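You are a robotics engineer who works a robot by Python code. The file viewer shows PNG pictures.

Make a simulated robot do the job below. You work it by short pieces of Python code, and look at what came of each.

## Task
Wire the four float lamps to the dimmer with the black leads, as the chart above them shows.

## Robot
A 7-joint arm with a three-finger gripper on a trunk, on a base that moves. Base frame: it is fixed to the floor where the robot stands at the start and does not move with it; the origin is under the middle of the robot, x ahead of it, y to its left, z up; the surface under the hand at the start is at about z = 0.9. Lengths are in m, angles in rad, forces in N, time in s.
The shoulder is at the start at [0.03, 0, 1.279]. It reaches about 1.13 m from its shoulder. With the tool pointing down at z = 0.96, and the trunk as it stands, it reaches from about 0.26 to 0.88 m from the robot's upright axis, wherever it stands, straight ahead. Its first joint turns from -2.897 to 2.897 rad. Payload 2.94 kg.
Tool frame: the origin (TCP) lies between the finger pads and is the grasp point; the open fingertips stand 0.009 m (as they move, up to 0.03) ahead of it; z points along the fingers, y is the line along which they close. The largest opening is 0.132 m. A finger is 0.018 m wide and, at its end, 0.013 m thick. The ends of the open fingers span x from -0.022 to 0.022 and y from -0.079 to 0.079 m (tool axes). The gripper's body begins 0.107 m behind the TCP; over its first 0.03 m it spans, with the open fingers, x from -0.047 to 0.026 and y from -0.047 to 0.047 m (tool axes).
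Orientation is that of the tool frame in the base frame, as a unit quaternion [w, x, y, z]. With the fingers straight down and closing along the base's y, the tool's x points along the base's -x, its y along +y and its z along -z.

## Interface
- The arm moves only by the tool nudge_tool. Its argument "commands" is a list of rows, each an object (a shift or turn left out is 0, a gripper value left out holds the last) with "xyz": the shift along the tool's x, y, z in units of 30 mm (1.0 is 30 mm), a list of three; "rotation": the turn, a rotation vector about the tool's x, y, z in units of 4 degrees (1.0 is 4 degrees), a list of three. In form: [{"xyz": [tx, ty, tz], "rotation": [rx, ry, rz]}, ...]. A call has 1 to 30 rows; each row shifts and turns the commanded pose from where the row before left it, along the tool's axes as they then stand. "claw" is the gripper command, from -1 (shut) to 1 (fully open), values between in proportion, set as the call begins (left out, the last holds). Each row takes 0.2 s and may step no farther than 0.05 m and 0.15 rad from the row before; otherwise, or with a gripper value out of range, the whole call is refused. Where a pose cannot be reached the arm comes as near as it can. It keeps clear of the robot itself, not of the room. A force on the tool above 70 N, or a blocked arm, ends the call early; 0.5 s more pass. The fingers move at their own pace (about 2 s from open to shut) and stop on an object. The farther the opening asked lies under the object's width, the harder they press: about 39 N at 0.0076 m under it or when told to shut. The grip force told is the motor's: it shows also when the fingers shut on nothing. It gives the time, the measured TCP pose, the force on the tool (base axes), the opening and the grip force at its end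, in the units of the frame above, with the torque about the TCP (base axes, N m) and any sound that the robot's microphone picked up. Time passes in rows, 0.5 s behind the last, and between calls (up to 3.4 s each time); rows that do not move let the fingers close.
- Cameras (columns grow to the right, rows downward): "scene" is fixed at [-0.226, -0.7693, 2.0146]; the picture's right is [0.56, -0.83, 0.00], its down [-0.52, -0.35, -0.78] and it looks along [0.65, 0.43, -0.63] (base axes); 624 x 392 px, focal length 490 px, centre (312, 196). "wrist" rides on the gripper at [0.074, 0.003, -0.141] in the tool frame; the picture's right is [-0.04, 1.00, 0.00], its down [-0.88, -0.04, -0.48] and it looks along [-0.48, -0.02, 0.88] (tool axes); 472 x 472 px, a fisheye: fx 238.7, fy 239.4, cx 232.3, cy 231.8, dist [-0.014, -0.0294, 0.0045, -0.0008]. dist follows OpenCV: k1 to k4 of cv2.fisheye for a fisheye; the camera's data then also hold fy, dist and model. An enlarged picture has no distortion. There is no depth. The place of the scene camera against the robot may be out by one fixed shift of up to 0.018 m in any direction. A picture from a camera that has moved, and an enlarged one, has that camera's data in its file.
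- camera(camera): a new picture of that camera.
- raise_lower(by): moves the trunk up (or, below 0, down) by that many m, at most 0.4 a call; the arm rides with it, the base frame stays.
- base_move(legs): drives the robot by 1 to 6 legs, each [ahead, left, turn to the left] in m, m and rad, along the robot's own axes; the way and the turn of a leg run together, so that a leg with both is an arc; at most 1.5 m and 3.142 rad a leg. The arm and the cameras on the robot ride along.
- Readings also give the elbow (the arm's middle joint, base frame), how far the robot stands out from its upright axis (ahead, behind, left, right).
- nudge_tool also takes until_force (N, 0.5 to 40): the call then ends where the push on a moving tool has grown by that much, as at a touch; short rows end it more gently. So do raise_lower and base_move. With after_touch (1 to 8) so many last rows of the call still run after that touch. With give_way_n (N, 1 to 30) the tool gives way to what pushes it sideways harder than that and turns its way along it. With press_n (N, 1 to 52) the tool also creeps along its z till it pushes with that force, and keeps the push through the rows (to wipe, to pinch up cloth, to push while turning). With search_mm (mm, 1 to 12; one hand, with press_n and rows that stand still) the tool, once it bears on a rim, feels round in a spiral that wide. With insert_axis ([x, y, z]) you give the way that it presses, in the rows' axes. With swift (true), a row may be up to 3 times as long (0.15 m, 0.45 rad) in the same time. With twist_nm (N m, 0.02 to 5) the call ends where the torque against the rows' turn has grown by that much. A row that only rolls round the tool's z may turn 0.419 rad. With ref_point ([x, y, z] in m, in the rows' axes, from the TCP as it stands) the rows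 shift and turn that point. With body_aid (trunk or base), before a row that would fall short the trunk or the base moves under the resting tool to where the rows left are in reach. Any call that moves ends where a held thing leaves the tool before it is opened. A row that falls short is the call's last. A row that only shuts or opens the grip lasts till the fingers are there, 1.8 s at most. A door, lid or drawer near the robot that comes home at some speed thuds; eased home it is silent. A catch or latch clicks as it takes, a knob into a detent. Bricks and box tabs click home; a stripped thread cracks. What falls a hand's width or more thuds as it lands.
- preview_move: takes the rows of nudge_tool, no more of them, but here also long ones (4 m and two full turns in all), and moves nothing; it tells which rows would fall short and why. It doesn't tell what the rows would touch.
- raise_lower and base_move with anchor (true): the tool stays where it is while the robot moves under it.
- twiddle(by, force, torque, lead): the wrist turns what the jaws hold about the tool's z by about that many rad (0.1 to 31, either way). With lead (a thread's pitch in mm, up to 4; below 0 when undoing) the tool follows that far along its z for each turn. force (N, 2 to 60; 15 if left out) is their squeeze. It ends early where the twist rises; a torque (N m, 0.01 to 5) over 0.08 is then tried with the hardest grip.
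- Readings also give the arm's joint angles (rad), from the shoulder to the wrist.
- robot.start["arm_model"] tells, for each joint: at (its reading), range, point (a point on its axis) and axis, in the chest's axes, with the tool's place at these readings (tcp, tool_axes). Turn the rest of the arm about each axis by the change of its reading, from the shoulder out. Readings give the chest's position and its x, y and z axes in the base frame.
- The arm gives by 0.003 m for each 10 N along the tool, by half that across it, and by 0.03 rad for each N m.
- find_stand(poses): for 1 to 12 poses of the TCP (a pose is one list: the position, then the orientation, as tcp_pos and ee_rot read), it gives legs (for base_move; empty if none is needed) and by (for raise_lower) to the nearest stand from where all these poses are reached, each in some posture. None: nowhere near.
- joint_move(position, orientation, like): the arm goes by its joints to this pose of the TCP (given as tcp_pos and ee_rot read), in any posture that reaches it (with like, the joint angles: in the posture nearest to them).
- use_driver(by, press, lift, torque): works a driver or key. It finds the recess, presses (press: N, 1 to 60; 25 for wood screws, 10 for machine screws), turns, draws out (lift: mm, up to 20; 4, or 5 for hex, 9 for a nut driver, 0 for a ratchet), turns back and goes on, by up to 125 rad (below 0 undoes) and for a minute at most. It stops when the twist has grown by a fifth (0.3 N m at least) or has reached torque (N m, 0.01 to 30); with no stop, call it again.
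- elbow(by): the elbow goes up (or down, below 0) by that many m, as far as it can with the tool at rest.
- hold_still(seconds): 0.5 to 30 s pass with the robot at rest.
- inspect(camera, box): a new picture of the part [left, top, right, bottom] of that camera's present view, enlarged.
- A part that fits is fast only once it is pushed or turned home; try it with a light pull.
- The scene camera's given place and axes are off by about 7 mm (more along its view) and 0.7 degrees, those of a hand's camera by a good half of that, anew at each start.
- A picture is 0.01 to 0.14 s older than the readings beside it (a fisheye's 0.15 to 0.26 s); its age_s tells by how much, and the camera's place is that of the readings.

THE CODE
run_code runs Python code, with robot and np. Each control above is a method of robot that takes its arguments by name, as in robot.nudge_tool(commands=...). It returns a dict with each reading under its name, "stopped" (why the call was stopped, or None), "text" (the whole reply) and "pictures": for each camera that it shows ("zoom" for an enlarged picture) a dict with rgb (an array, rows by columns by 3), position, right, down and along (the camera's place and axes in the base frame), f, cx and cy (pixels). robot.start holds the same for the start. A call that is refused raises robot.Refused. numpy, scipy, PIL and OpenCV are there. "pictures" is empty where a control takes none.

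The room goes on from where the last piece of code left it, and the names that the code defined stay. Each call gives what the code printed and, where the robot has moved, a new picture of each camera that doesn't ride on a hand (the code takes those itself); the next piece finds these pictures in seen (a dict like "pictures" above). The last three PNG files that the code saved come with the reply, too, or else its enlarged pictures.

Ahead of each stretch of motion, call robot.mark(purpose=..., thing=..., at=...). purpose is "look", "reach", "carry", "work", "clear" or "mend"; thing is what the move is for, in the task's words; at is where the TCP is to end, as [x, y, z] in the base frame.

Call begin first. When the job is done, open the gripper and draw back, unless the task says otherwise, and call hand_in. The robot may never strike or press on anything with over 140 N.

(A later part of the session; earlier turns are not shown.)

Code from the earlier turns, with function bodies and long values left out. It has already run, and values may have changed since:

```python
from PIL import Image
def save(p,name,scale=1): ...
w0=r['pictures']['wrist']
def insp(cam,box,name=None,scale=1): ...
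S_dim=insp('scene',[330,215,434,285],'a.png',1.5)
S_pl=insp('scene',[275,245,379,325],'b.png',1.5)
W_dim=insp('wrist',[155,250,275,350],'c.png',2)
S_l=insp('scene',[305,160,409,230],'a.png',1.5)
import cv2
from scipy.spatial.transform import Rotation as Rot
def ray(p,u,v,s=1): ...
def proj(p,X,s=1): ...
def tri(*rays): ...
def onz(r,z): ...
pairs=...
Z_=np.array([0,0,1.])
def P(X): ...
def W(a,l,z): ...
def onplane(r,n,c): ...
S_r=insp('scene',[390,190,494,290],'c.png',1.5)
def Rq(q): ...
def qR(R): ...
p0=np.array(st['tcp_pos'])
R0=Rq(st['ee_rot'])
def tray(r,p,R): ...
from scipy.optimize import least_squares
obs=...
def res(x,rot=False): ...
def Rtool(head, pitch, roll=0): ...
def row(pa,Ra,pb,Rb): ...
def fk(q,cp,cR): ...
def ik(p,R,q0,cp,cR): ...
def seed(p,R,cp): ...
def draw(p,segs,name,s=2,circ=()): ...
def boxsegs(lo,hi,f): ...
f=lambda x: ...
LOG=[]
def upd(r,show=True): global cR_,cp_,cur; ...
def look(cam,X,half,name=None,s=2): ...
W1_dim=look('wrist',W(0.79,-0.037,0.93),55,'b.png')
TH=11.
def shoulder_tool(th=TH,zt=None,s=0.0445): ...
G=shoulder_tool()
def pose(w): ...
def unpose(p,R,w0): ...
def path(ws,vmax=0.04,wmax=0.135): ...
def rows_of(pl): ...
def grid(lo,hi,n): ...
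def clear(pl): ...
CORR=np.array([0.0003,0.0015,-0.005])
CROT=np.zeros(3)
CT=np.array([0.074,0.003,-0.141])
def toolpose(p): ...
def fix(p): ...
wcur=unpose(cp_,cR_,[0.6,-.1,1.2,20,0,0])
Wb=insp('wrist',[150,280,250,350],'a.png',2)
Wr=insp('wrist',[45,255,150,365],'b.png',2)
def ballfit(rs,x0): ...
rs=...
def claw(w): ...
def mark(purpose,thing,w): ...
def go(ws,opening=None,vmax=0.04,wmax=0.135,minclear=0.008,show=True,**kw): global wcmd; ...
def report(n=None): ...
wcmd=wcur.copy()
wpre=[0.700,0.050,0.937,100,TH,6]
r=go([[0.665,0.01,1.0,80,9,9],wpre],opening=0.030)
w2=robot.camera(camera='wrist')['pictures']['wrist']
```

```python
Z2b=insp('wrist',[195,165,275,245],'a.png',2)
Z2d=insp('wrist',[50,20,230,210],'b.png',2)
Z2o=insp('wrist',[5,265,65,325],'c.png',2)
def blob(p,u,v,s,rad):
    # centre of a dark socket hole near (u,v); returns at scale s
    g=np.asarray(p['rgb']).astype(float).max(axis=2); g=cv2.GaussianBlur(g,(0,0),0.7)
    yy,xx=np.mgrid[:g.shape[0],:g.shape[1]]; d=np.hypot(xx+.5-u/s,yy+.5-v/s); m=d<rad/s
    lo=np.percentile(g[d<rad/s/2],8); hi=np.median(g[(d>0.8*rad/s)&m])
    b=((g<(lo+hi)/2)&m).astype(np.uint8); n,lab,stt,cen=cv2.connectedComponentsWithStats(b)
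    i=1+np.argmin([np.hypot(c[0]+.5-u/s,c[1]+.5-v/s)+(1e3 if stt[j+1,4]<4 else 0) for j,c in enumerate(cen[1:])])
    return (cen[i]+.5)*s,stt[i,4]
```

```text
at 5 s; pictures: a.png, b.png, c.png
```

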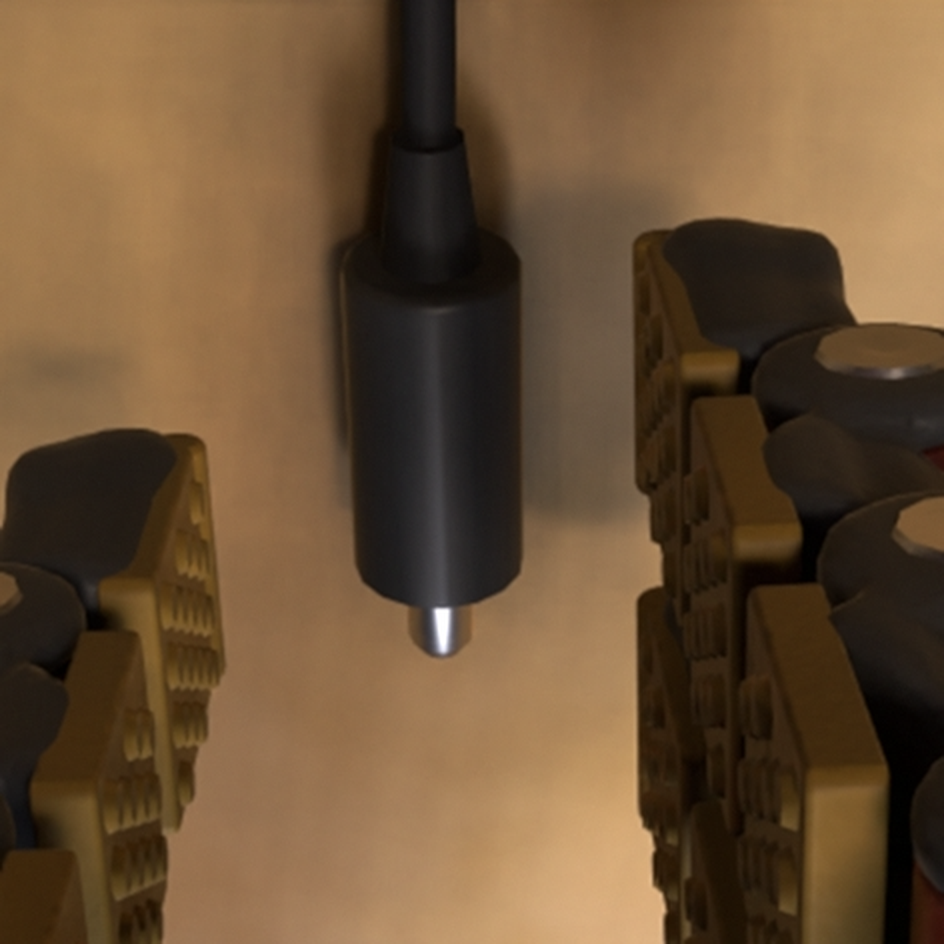

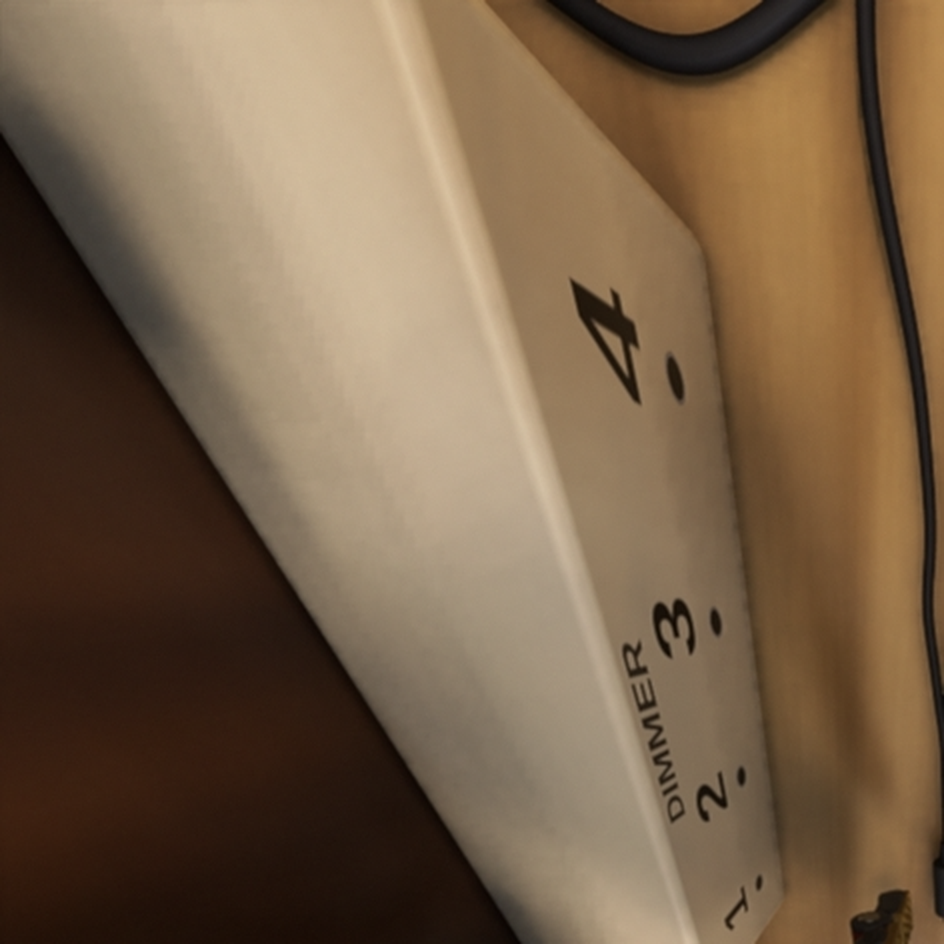

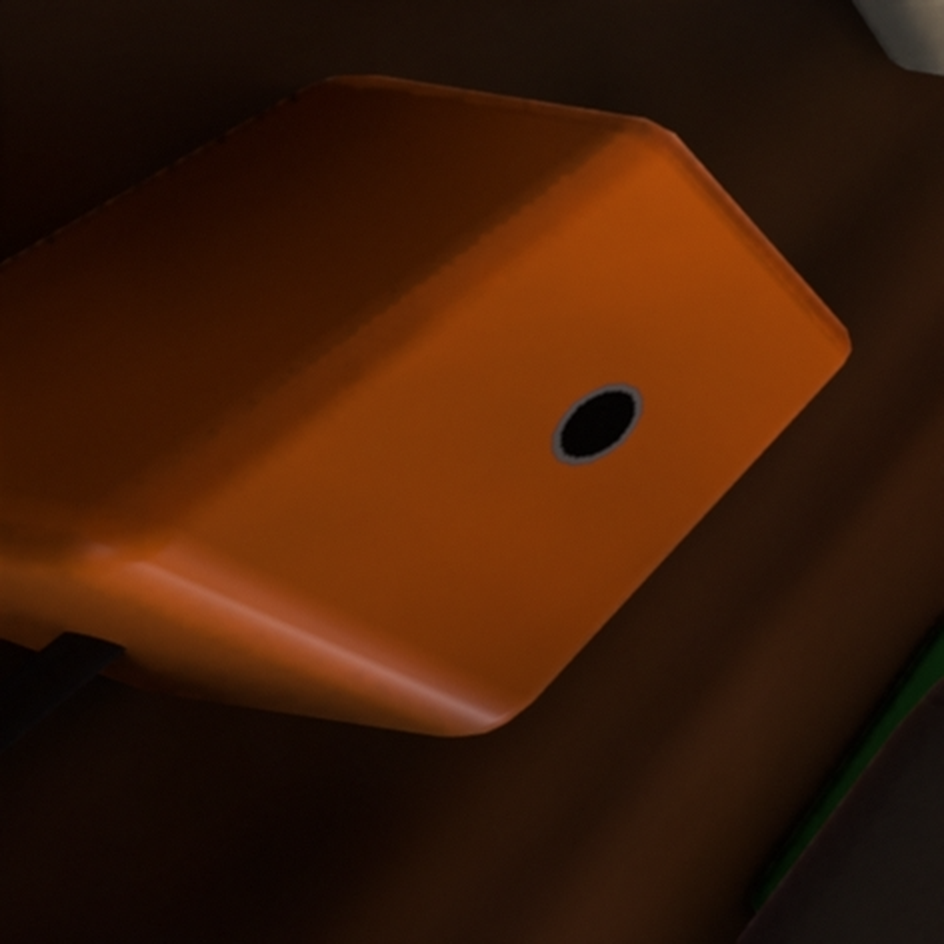

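```python
OBS=[]  # (name, view id, picture, u, v, scale)
def add(n,vid,im,u,v,s,rad=None):
    if rad: (u,v),ar=blob(im,u,v,s,rad)
    OBS.append((n,vid,im,u,v,s))
for k,(a,b) in pairs.items():
    if k=='corner': continue
    add(k,'s',*a); add(k,0,*b)
add('green','s',S_l,216,223,1.5); add('red','s',S_dim,863,466,1.5)
for k,u,v in [('d1',711,521),('d2',551,477),('d3',388,432),('d4',219,385),('blue',124,784),('C2tip',900,245)]: add(k,1,W1_dim,u,v,2)
add('red',1,Wr,812,135,2)
for k,u,v in [('d1',759,882.5),('d2',741.5,776.5),('d3',716,622.5),('d4',675.5,378)]: add(k,2,Z2d,u,v,2)
add('orange',2,Z2o,597.5,424,2); add('C2tip',2,Z2b,441,652,2)
add('C2rear',2,Z2b,431,266,2); add('C2rear',1,W1_dim,765,226,2); add('C2rear',0,W_dim,719,106,2); add('C2rear','s',S_pl,483,132,1.5)
FOB=[(im,u,v,(xx,sy*65.9),('o',k)) for im,u,v,xx,sy,k in obs]
FOB+=[(Z2b,203,436,(9,-14.85),('c',0)),(Z2b,226,671,(-9,-14.85),('c',0)),(Z2b,152,582,(9,-14.85),('c',1)),(Z2b,178,830,(-9,-14.85),('c',1)),(Z2b,634,233,(22,14.85),('c',0)),(Z2b,637,488,(4,14.85),('c',0)),(Z2b,639,591,(-4,14.85),('c',0)),(Z2b,640,817,(-22,14.85),('c',0)),(Z2b,681,356,(22,14.85),('c',1))]
READ={0:(p0,R0),1:(np.array(LOG[0]['tcp_pos']),Rq(LOG[0]['ee_rot'])),2:(cp_,cR_)}
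def sockets(x):
    ya=np.radians(x[0]); e=np.array([-np.sin(ya),np.cos(ya),0]); n=np.array([np.cos(ya),np.sin(ya),0]); S={}
    for i in range(4): S['d%d'%(i+1)]=np.array([x[1],x[2],x[3]])+e*(1.5-i)*x[4]
    for i,k in enumerate(['green','orange','blue','red']): S[k]=np.array([x[5],x[6],x[7]])+e*(1.5-i)*x[8]
    return {k:v/1000 for k,v in S.items()}
def bundle(show=True):
    global CORR,CROT,SOCK,SCOR,VIEWC,BX
    vids=sorted({o[1] for o in OBS if o[1]!='s'}); S0=sockets([0,792,-37,926,47.5,827,-37,1044,149.5])
    names=sorted({o[0] for o in OBS}-set(S0))
    pre=[]
    for n,vid,im,u,v,s in OBS:
        o,d=ray(im,u,v,s)
        if vid=='s': pre.append((n,vid,o,d,None))
        else:
            t,R=toolpose(im); pre.append((n,vid,t,R.T@d,R))
    x0=np.r_[np.zeros(12),[0,792,-37,926,47.5,827,-37,1044,149.5],[24.5,29,9],np.zeros(6*len(vids)),np.concatenate([1000*P(tri(*[ray(*o[2:]) for o in OBS if o[0]==n])[0]) for n in names])]
    def f(x):
        S=sockets(x[12:21]); V=x[24:24+6*len(vids)].reshape(-1,6); S.update({n:v/1000 for n,v in zip(names,x[24+6*len(vids):].reshape(-1,3))})
        Rc=Rot.from_rotvec(np.radians(x[3:6])).as_matrix(); Rs=Rot.from_rotvec(np.radians(x[9:12])).as_matrix(); RV=Rot.from_rotvec(np.radians(V[:,3:])).as_matrix(); out=[]
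        for n,vid,o,d,R in pre:
            if vid=='s': o2=o+x[6:9]/1000; d2=Rs@d
            else:
                i=vids.index(vid); R2=RV[i]@R; o2=o+V[i,:3]/1000+R2@(CT+x[:3]/1000); d2=R2@Rc@d
            out+=list(np.cross(W(*S[n])-o2,d2)*1000/(0.25 if n in S0 else 0.6))
        for im,u,v,(xx,yy),(kind,k) in FOB:
            d=Rc@toolpose(im)[1].T@ray(im,u,v,2)[1]; X=np.array([xx,yy,(x[23] if kind=='o' else x[22])-k*x[21]])
            out+=list(np.cross(X-1000*CT-x[:3],d)/0.4)
        out+=list(x[:3]/3)+list(x[3:6]/0.3)+list(x[6:9]/10)+list(x[9:12]/0.5)+[(x[23]-9)/0.5]+list((V[:,:3]/0.8).ravel())+list((V[:,3:]/0.12).ravel())
        return out
    s=least_squares(f,x0); x=s.x; BX=x; sd=np.sqrt(np.diag(np.linalg.inv(s.jac.T@s.jac)))
    CORR=x[:3]/1000; CROT=np.radians(x[3:6]); SOCK=sockets(x[12:21]); SCOR=(x[6:9]/1000,Rot.from_rotvec(np.radians(x[9:12])).as_matrix())
    VIEWC=dict(zip(vids,x[24:24+6*len(vids)].reshape(-1,6)))
    if show:
        print('cost',s.cost,len(s.fun)); print('wrist',x[:6],sd[:6]); print('scene',x[6:12]); print('sock',x[12:21],sd[12:21]); print('fing',x[21:24],sd[21:24])
        for k,v in VIEWC.items(): print('view',k,v)
        for n,v in zip(names,x[24+6*len(vids):].reshape(-1,3)): print(n,v)
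bundle()
```

```text
cost 35.42104911145403 223
wrist [ 0.2599  1.1406 -3.1376  0.0019  0.098  -0.0861] [0.3352 0.4028 0.6186 0.1124 0.1159 0.1015]
scene [-1.4084 -6.8297 -1.5575  0.3229  0.113   0.1335]
sock [   0.0322  791.0153  -34.3004  923.8124   48.0606  824.5831  -34.6996 1044.04    149.9365] [0.1384 0.9053 0.8256 1.3238 0.1547 0.9791 0.7843 1.075  0.4501]
fing [24.4514 29.3411  9.0835] [0.3556 0.6592 0.4913]
view 0 [-0.3135  0.7544  1.153   0.0084 -0.0784  0.1342]
view 1 [ 0.1347 -0.4922 -1.6376 -0.0083  0.0926 -0.0978]
view 2 [ 0.1878 -0.2185  0.4945  0.031  -0.0333 -0.0198]
B1tip [493.3724 -95.0043 902.1841]
B2tip [573.5774 -98.4049 903.0605]
C1tip [624.2319  46.9239 902.951 ]
C2rear [708.8622  22.9725 902.5722]
C2tip [702.9799  59.9886 902.7882]
D1tip [ 569.9368 -205.0827  903.4665]
D2tip [ 583.0418 -283.0084  903.1645]
at 5 s; pictures: none, as the robot has not moved
```

```python
def sfix(p):
    q=dict(p); q['position']=np.array(p['position'])+SCOR[0]
    for k in ('right','down','along'): q[k]=SCOR[1]@p[k]
    return q
q=fix(Z2b); zc=0.9028
pt=lambda u,v,z:P(onz(ray(q,u,v,2),z))
rl,rr,fl,fr=pt(342,272,zc),pt(521,266,zc),pt(355,560,zc),pt(523,556,zc); rt,ft=pt(433,308,zc+.007),pt(440,605,zc+.007); tip=pt(441,658,zc)
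print(np.linalg.norm(rl-rr),np.linalg.norm(fl-fr),np.linalg.norm(rt-ft),np.linalg.norm((tip-ft)[:2]),np.linalg.norm(pt(408,615,zc)-pt(472,613,zc)),np.linalg.norm(pt(383,255,zc)-pt(480,252,zc)))
d=(fl+fr-rl-rr)/2; print(rt,ft,tip,(fl+fr)/2,np.degrees(np.arctan2(d[1],d[0])))
# finger linkage: base pivot and first knuckle of the near finger (cap faces at x=0.022..0.024)
ex=np.array([1.,0,0])
for im,pts in [(w0,[(694,662),(804,498)]),(w2,[(694,662),(577,464)])]:
    print([np.round(1000*onplane(tray(ray(fix(im),u,v,2),*toolpose(im)),ex,0.0235),1) for u,v in pts])
```

```text
0.01382517268977821 0.01404578656384553 0.027182580434663338 0.010656227725655233 0.005444031789824732 0.007458759056272655
[0.7079 0.0227 0.9098] [0.7036 0.0495 0.9098] [0.7027 0.0601 0.9028] [0.7043 0.0499 0.9028] 99.12221703051547
[array([  23.5,   33. , -108.6]), array([ 23.5,  78.1, -71.9])]
[array([  23.5,   33. , -108.6]), array([ 23.5,  27.2, -51.9])]
at 5 s; pictures: none, as the robot has not moved
```

```python
def setG(g):
    global G,wcmd
    p,R=pose(wcmd); G=np.array(g); wcmd=unpose(p,R,wcmd)
ZT=0.028; G0=shoulder_tool(); setG(G0); ZC=0.9028
def offs(p=None):
    if p is None: p=robot.camera(camera='wrist')['pictures']['wrist']
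    return unpose(*toolpose(p),wcmd)-wcmd
o=offs(); print(o)
wg=np.array([0.7040,0.0495,ZC,99.1,TH,0])-o
r=go([wg+[0,0,0.006,0,0,0]],opening=0.024,vmax=0.015)
def plugsegs(X,h,n=16):
    h=h/np.linalg.norm(h); e1=np.cross(h,Z_); e1/=np.linalg.norm(e1); e2=np.cross(h,e1); sg=[]
    for s_,r_ in [(0,.007),(-.0272,.007)]:
        c=[X+s_*h+r_*(np.cos(t)*e1+np.sin(t)*e2) for t in np.linspace(0,2*np.pi,n+1)]; sg+=list(zip(c,c[1:]))
    return sg+[(X,X+0.0075*h)]
Z3=insp('wrist',[195,175,275,255],'a.png',2)
S3=look('scene',cp_+[0,0,0.12],70,'b.png')
```

```text
[ 0.0012  0.0006 -0.0011  0.2658  0.2228 -0.2063]
rows 4 t 6.4 stopped None w 0.0235 gf 0.0 F(panel) [0.2 0.1 0.5] q [0.36, 0.545, 0.559, 1.496, 0.34, 0.592, -2.014]
   {"joints allow a turn about the tool's z of": [5.061, -1.047]}
  cmd  [ 0.7028  0.0489  0.9099 98.8342 10.7772  0.2063] 
  meas [ 0.7041  0.0487  0.9093 98.9331 10.8576  0.1143] 
  cam  [ 0.7046  0.0491  0.9085 98.8344 10.809   0.1669]
at 6 s; pictures: scene, a.png, b.png
```

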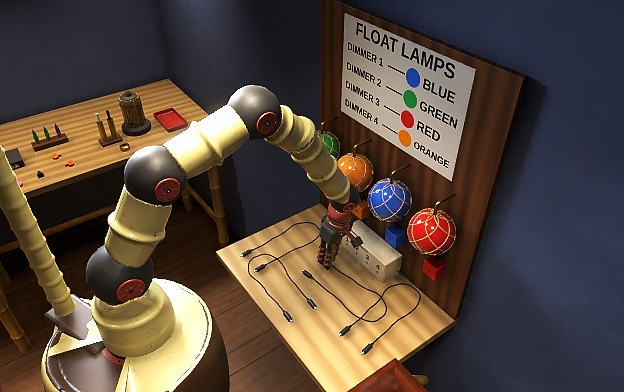

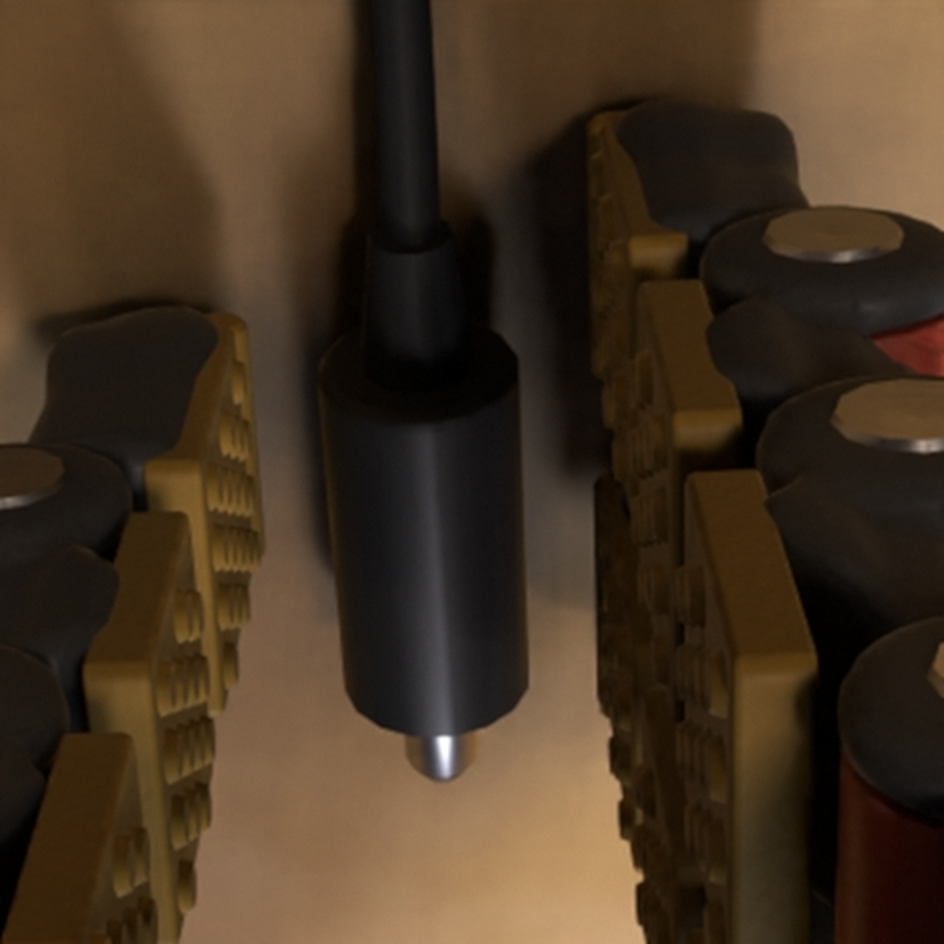

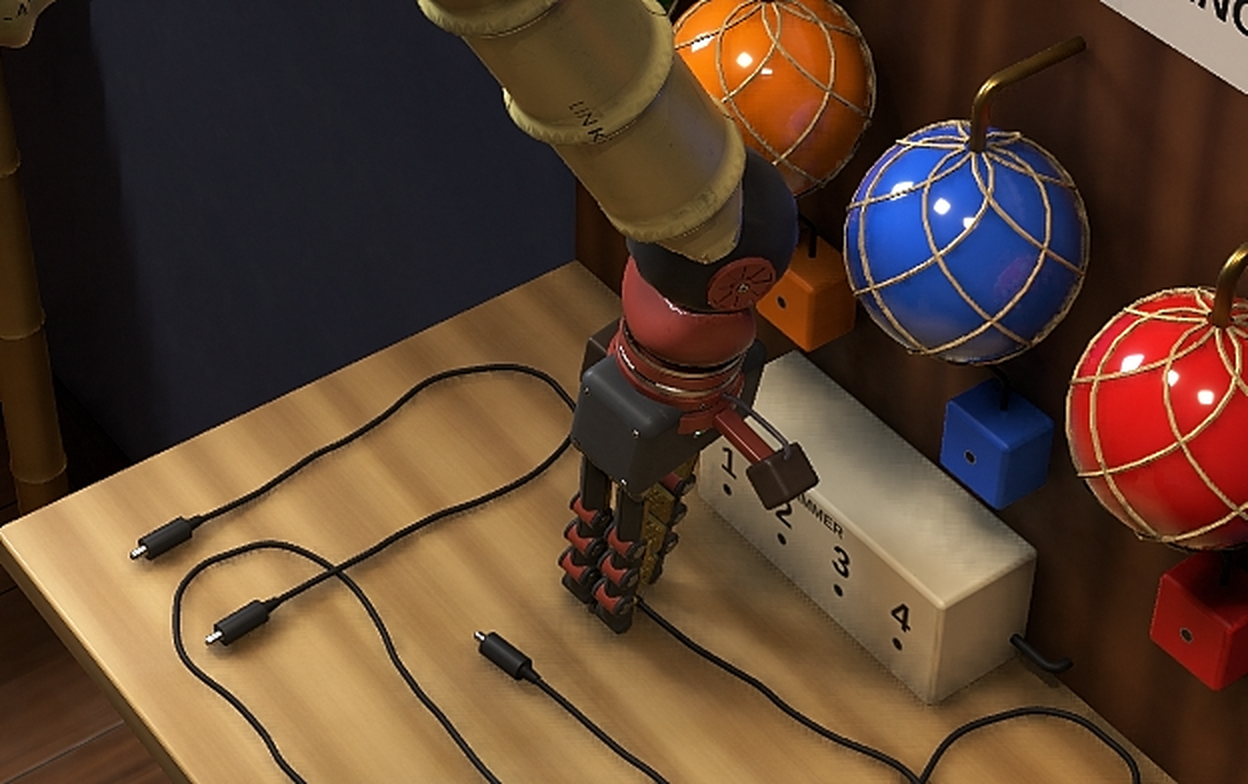

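```python
PL=0.0272
def fitplug(im,sil,rear,front,x0,zfix=None,tip=None,level=True,s=2):
    q=fix(im)
    def f(x):
        X=W(*x[:3]); h=W(np.cos(np.radians(x[3]))*np.cos(np.radians(x[4])),np.sin(np.radians(x[3]))*np.cos(np.radians(x[4])),np.sin(np.radians(x[4]))); out=[]
        for u,v in sil:
            o,d=ray(q,u,v,s); n=np.cross(d,h); out.append(abs((X-o)@n)/np.linalg.norm(n)-0.00695)
        for pts,C in ((rear,X-PL*h),(front,X)):
            for u,v in pts: out.append(np.linalg.norm(onplane(ray(q,u,v,s),h,C@h)-C)-0.00695)
        if tip is not None:
            o,d=ray(q,*tip,s); out.append(np.linalg.norm(np.cross(X+0.0073*h-o,d))-0.0027)
        out=[1e4*v for v in out]
        if zfix: out.append((x[2]-zfix)/0.0005)
        out.append(x[4]/(0.1 if level else 5))
        return out
    r_=least_squares(f,list(x0[:4])+[0],x_scale=[.001,.001,.001,1,1]); return r_.x,np.round(r_.fun,1)
a=(Z3,[(321,385),(519,380),(343,670),(528,670)],[(422,423)],[(438,736)],[.704,.0495,ZC,99])
print(fitplug(*a,tip=(443,782))); print(fitplug(*a,zfix=ZC,tip=(443,782)))
```

```text
(array([ 0.7046,  0.0499,  0.9025, 98.8148,  0.0191]), array([-1.4, -1.4, -0.6, -0.5, -0.7,  1.6, -1.1,  0.2]))
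(array([ 0.7046,  0.0498,  0.9026, 98.8107,  0.0082]), array([-1.5, -1.5, -0.7, -0.5, -0.5,  1.5, -1.3, -0.3,  0.1]))
at 6 s; pictures: none, as the robot has not moved
```

```python
def est():
    p=robot.camera(camera='wrist')['pictures']['wrist']
    return (unpose(cp_,cR_,wcmd)+unpose(*toolpose(p),wcmd))/2
def lin(dw,n,extra=(),**kw):
    global wcmd
    dw=np.r_[dw,np.zeros(6-len(dw))]
    pl=[pose(wcmd+dw*i/n) for i in range(n+1)]
    r=upd(robot.nudge_tool(commands=rows_of(pl)+list(extra),**kw),False); wcmd=wcmd+dw
    report(n); return r
r=lin([0,0.0006,-0.0084],7,until_force=3.5)
print(r['text'])
```

```text
rows 7 t 7.5 stopped stopped in row 3: the force on the tool changed by as much as was asked; the commanded pose now lies on the row's line, as far along as the tool got w 0.0235 gf 0.0 F(panel) [-0.2 -0.2  0.3] q [0.36, 0.548, 0.56, 1.494, 0.34, 0.59, -2.014]
   {"joints allow a turn about the tool's z of": [5.061, -1.047], 'stopped in row 3': "the force on the tool changed by as much as was asked; the commanded pose now lies on the row's line, as far along as the tool got"}
  cmd  [ 0.7028  0.0495  0.9015 98.8342 10.7772  0.2063] 
  meas [ 0.704   0.0499  0.908  98.9318 10.6971  0.1307] 
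  cam  [ 0.7043  0.0484  0.9071 98.9751 10.7385  0.1779]
t: 7.5
tcp_pos: [0.6708, -0.2285, 0.9328]
ee_rot: [0.073, -0.629, 0.772, 0.058]
ft_force: [-0.3, -0.1, 0.3]
wrist_torque: [0.0, -0.02, -0.01]
gripper_width: 0.0235
grasp_force: 0.0
joint angles: [0.36, 0.548, 0.56, 1.494, 0.34, 0.59, -2.014]
elbow: [0.423, -0.1883, 1.5322]
joints allow a turn about the tool's z of: [5.061, -1.047]
trunk travel left (down, up): [-0.343, 0.197]
robot x, y, heading: [0.0784, -0.0771, -0.003]
stands out: [0.649, 0.293, 0.271, 0.28]
chest position: [0.0852, -0.0741, 1.2778]
chest axes: [[1.0, 0.0001, -0.0052], [-0.0001, 1.0, 0.0008], [0.0052, -0.0008, 1.0]]
stopped in row 3: the force on the tool changed by as much as was asked; the commanded pose now lies on the row's line, as far along as the tool got
at 8 s; pictures: scene
```

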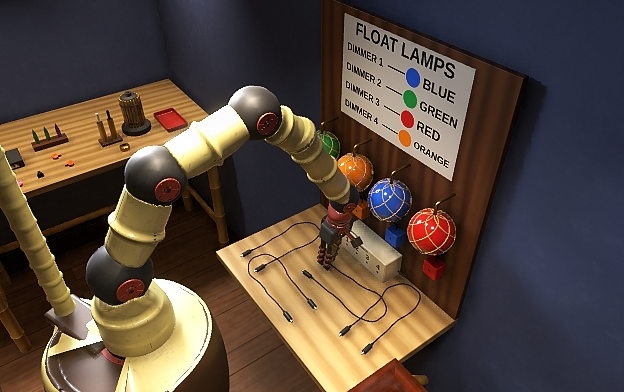

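```python
def bright(p,name,s=2,g=0.6):
    im=cv2.resize(np.asarray(p['rgb']).astype(np.uint8),None,fx=s,fy=s,interpolation=cv2.INTER_CUBIC)
    Image.fromarray((255*(im/255.)**g).astype(np.uint8)).save(name)
Z4=insp('wrist',[195,175,275,255]); bright(Z4,'a.png')
S4=look('scene',cp_-[0,0,0.02],20); bright(S4,'b.png')
```

```text
at 8 s; pictures: a.png, b.png
```

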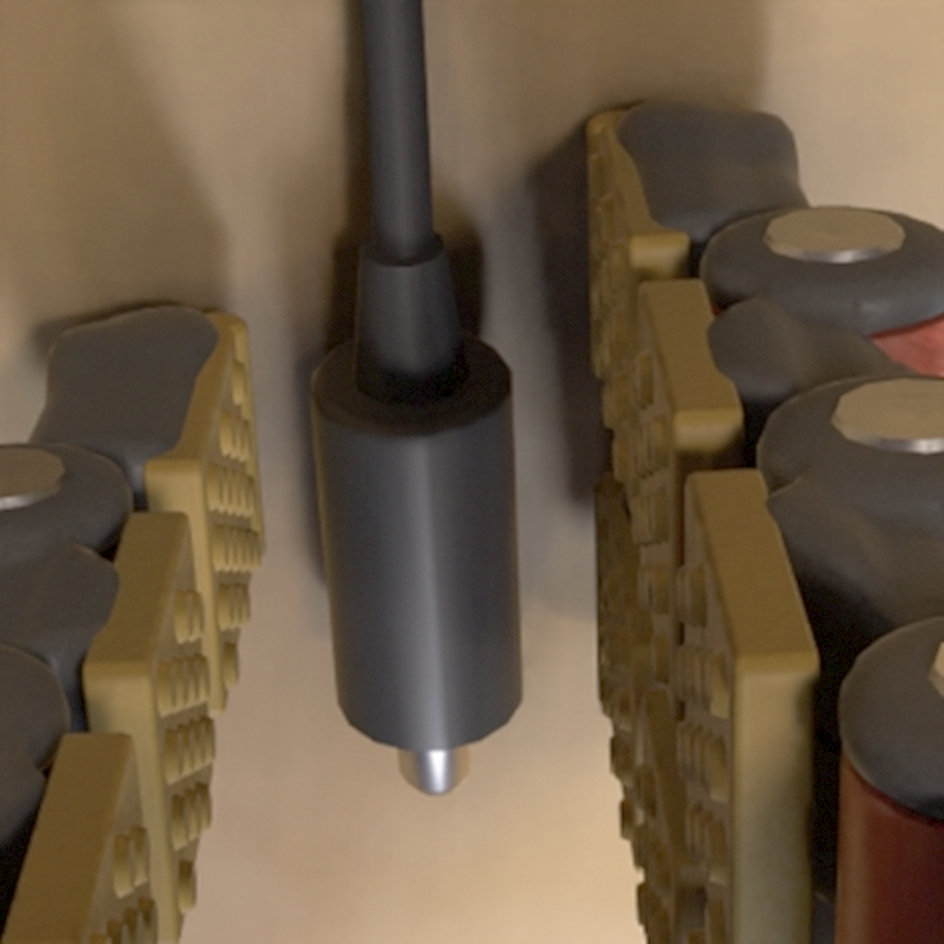

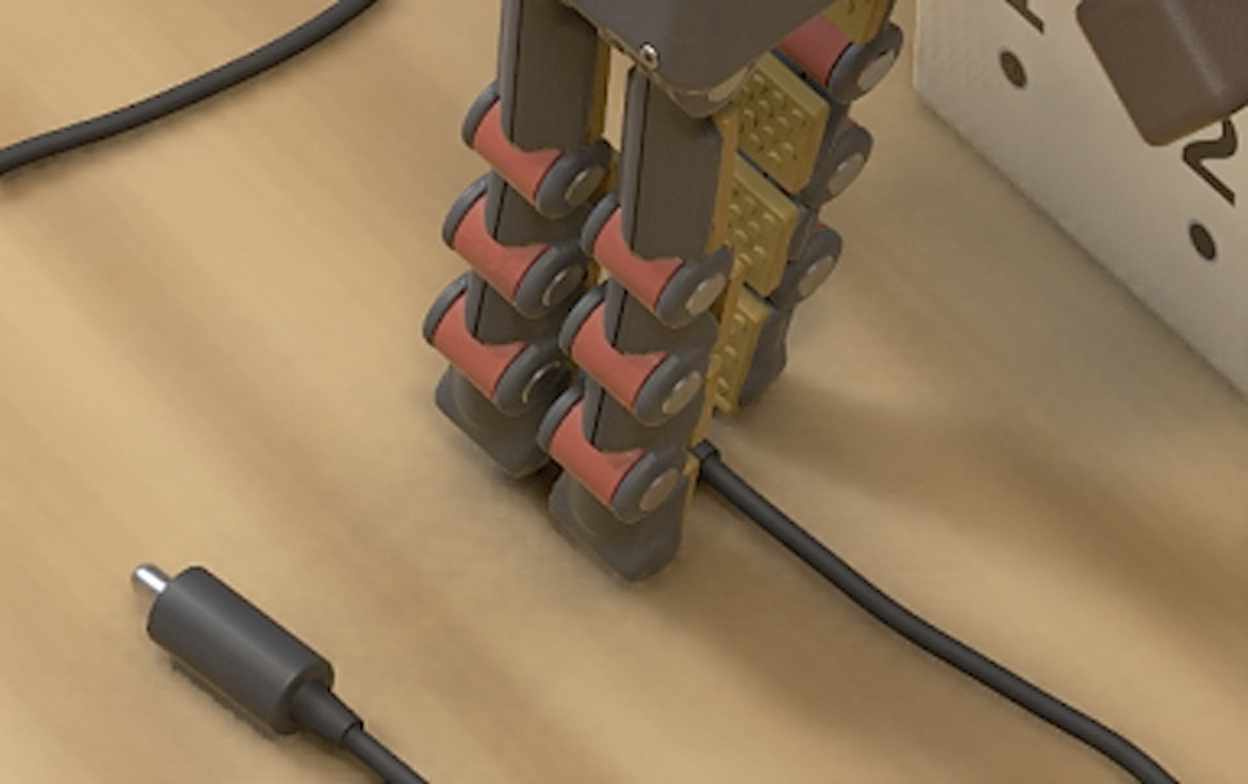

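```python
STILL={'xyz':[0,0,0],'rotation':[0,0,0]}
wcmd=est(); print(wcmd)
print(fitplug(Z4,[(311,400),(512,395),(335,690),(522,690)],[(413,436)],[(430,750)],[.704,.0495,ZC,99],tip=(435,796)))
r=lin([0,0,-0.0013],1,extra=[STILL]*3)
```

```text
[ 0.7042  0.0492  0.9075 98.9534 10.7178  0.1543]
(array([ 0.7049,  0.0491,  0.9028, 99.045 ,  0.0032]), array([-0.9, -0.9, -0.2, -0.2, -0.4,  1.3, -1.2,  0. ]))
rows 1 t 8.4 stopped None w 0.0235 gf 0.1 F(panel) [ 0.  -0.4  1.8] q [0.36, 0.55, 0.559, 1.492, 0.339, 0.592, -2.012]
   {'mean force': [-1.04, -0.23, 1.33], "joints allow a turn about the tool's z of": [5.061, -1.047]}
  cmd  [ 0.7042  0.0492  0.9062 98.9534 10.7178  0.1543] 
  meas [ 0.7041  0.0499  0.9078 98.9468 10.6807 -0.0298] 
  cam  [ 0.7045  0.0483  0.9068 98.9593 10.7054  0.1291]
at 8 s; pictures: scene
```

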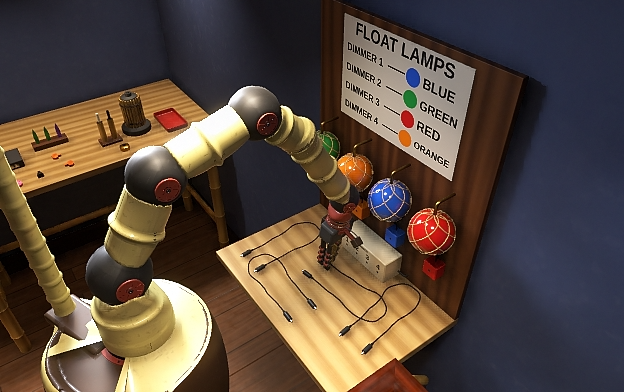

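```python
FO2=FOB+[(Z4,246,316,(9,-11.75),('d',0)),(Z4,266,556,(-9,-11.75),('d',0)),(Z4,200,463,(9,-11.75),('d',1)),(Z4,224,710,(-9,-11.75),('d',1)),(Z4,587,114,(22,11.75),('d',0)),(Z4,593,375,(4,11.75),('d',0)),(Z4,596,476,(-4,11.75),('d',0)),(Z4,599,704,(-22,11.75),('d',0)),(Z4,629,240,(22,11.75),('d',1))]
def f(x):
    out=[]; Rc=Rot.from_rotvec(CROT).as_matrix()
    for im,u,v,(xx,yy),(kind,k) in FO2:
        d=Rc@toolpose(im)[1].T@ray(im,u,v,2)[1]; X=np.array([xx*x[6],yy+np.sign(yy)*x[5],{'o':9,'c':x[4],'d':x[4]-.4}[kind]-k*x[3]])
        out+=list(np.cross(X-1000*CT-x[:3],d))
    return out
s=least_squares(f,[0,1,-3,24.5,29.4,0,1]); print(s.x,np.std(s.fun),np.sqrt(np.diag(np.linalg.inv(s.jac.T@s.jac)))*np.std(s.fun))
t,R=toolpose(Z4); f2=lambda x:t+R@np.array(x)
segs=boxsegs((.004,.0118,.0045),(.022,.0248,.029),f2)+boxsegs((-.022,.0118,.0045),(-.004,.0248,.029),f2)+boxsegs((-.009,-.0248,.0045),(.009,-.0118,.029),f2)
segs+=plugsegs(W(.7046,.0495,ZC),W(np.cos(1.728),np.sin(1.728),0))
draw(sfix(S4),segs,'a.png')
```

```text
[ 0.5417  1.2113 -3.7076 24.3352 29.4927  0.3026  0.9889] 0.3281518922710498 [0.2107 0.0635 0.4004 0.2627 0.3135 0.1042 0.0054]
at 8 s; pictures: a.png
```

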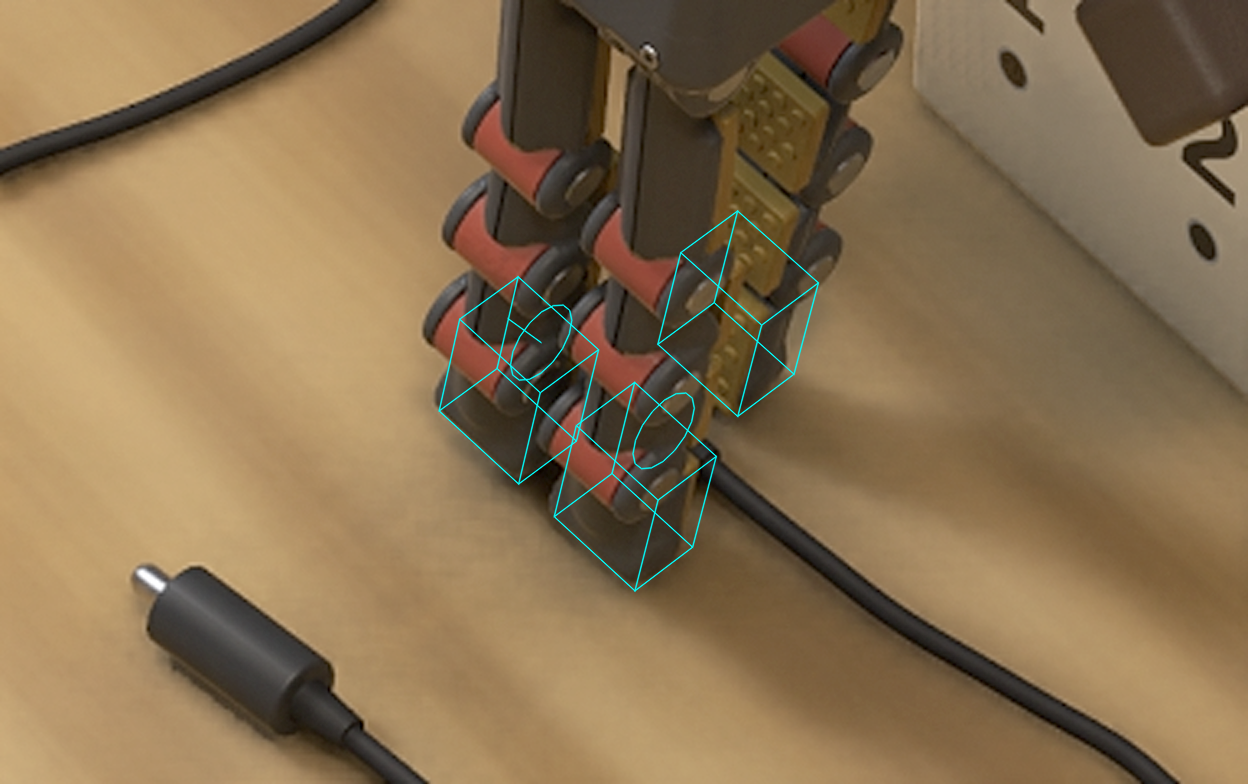

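```python
h=np.array([np.cos(np.radians(99)),np.sin(np.radians(99)),0])
r=lin(-0.0022*h+[0.0003,0,0],1)
r=upd(robot.nudge_tool(commands=[STILL],claw=-1),False); report()
Z5=insp('wrist',[195,175,275,255]); bright(Z5,'a.png')
```

```text
rows 1 t 9.1 stopped None w 0.0235 gf 0.0 F(panel) [-0.2  0.6  3.2] q [0.363, 0.553, 0.557, 1.487, 0.337, 0.597, -2.012]
   {"joints allow a turn about the tool's z of": [5.061, -1.047]}
  cmd  [ 0.7048  0.047   0.9062 98.9534 10.7178  0.1543] 
  meas [ 0.7068  0.0461  0.9081 98.8031 10.823  -0.2218] 
  cam  [ 0.7056  0.0467  0.9071 98.799  10.8276 -0.0551]
rows None t 10.2 stopped None w 0.0135 gf 39.3 F(panel) [-0.2 -0.2  1.5] q [0.365, 0.555, 0.557, 1.487, 0.335, 0.599, -2.012]
   {'mean force': [-0.21, 0.2, 1.65], "joints allow a turn about the tool's z of": [5.061, -1.047]}
  cmd  [ 0.7048  0.047   0.9062 98.9534 10.7178  0.1543] 
  meas [ 0.7059  0.0453  0.9078 98.8117 10.895  -0.3103] 
  cam  [ 0.7055  0.0459  0.9059 98.8687 10.7827 -0.1653]
at 10 s; pictures: scene, a.png
```

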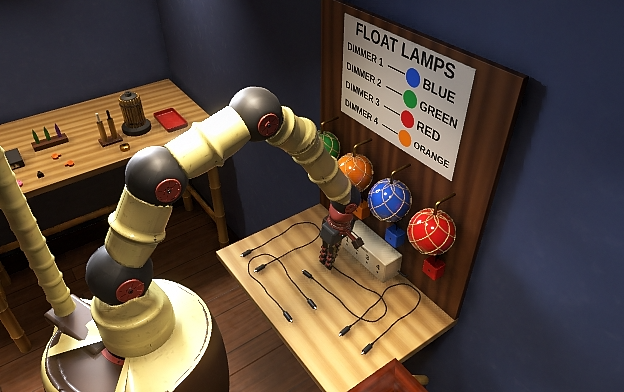

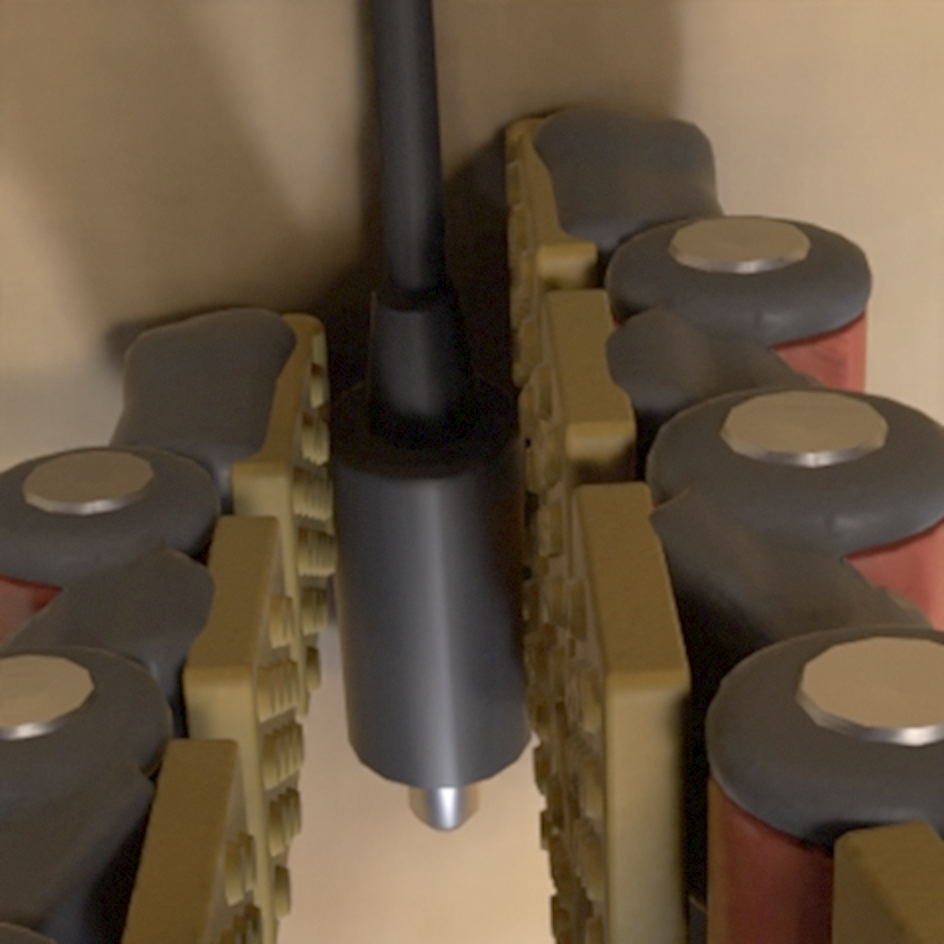

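```python
BALLS=[(0.804,l,1.198) for l in (0.190,0.040,-0.110,-0.260)]
print(SOCK)
s4=SOCK['d4']
ws=[[0.700,0.040,0.925,94,TH,4],[0.705,-0.05,0.94,45,TH,11],[0.748,s4[1],0.929,4,TH,15],[0.772,s4[1],0.926,0,TH,15]]
print(clear(path([wcmd]+ws)),clear([pose([0.792,s4[1],0.926,0,TH,15])]))
mark('carry','black lead to dimmer 4',ws[-1])
r=go(ws,vmax=0.03)
w6=robot.camera(camera='wrist')['pictures']['wrist']; save(w6,'c.png',2)
Z6=insp('wrist',[195,195,275,275]); bright(Z6,'a.png')
S6=look('scene',W(*wcmd[:3]),22); bright(S6,'b.png')
```

```text
{'d1': array([0.791 , 0.0378, 0.9238]), 'd2': array([ 0.791 , -0.0103,  0.9238]), 'd3': array([ 0.791 , -0.0583,  0.9238]), 'd4': array([ 0.7911, -0.1064,  0.9238]), 'green': array([0.8245, 0.1902, 1.044 ]), 'orange': array([0.8245, 0.0403, 1.044 ]), 'blue': array([ 0.8246, -0.1097,  1.044 ]), 'red': array([ 0.8247, -0.2596,  1.044 ])}
[((0.013, 'wrist', 0), 'ball'), ((0.027, 'fing', 16), 'dimmer'), ((0.044, 'fing', 0), 'table')] [((0.007, 'fing', 0), 'dimmer'), ((0.017, 'wrist', 0), 'ball'), ((0.045, 'gland', 0), 'blue')]
rows 16 t 14.8 stopped None w 0.0135 gf 39.2 F(panel) [-0.1 -0.  -0.3] q [0.37, 0.367, 0.813, 1.396, -0.623, 0.438, 0.515]
   {"joints allow a turn about the tool's z of": [2.618, -3.665]}
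  cmd  [ 0.772  -0.1064  0.926   0.     11.     15.    ] 
  meas [ 0.7707 -0.1081  0.9262  0.076  10.8014 14.817 ] 
  cam  [ 0.7717 -0.1074  0.9259  0.1657 10.8251 14.7839]
at 15 s; pictures: scene, c.png, a.png, b.png
```

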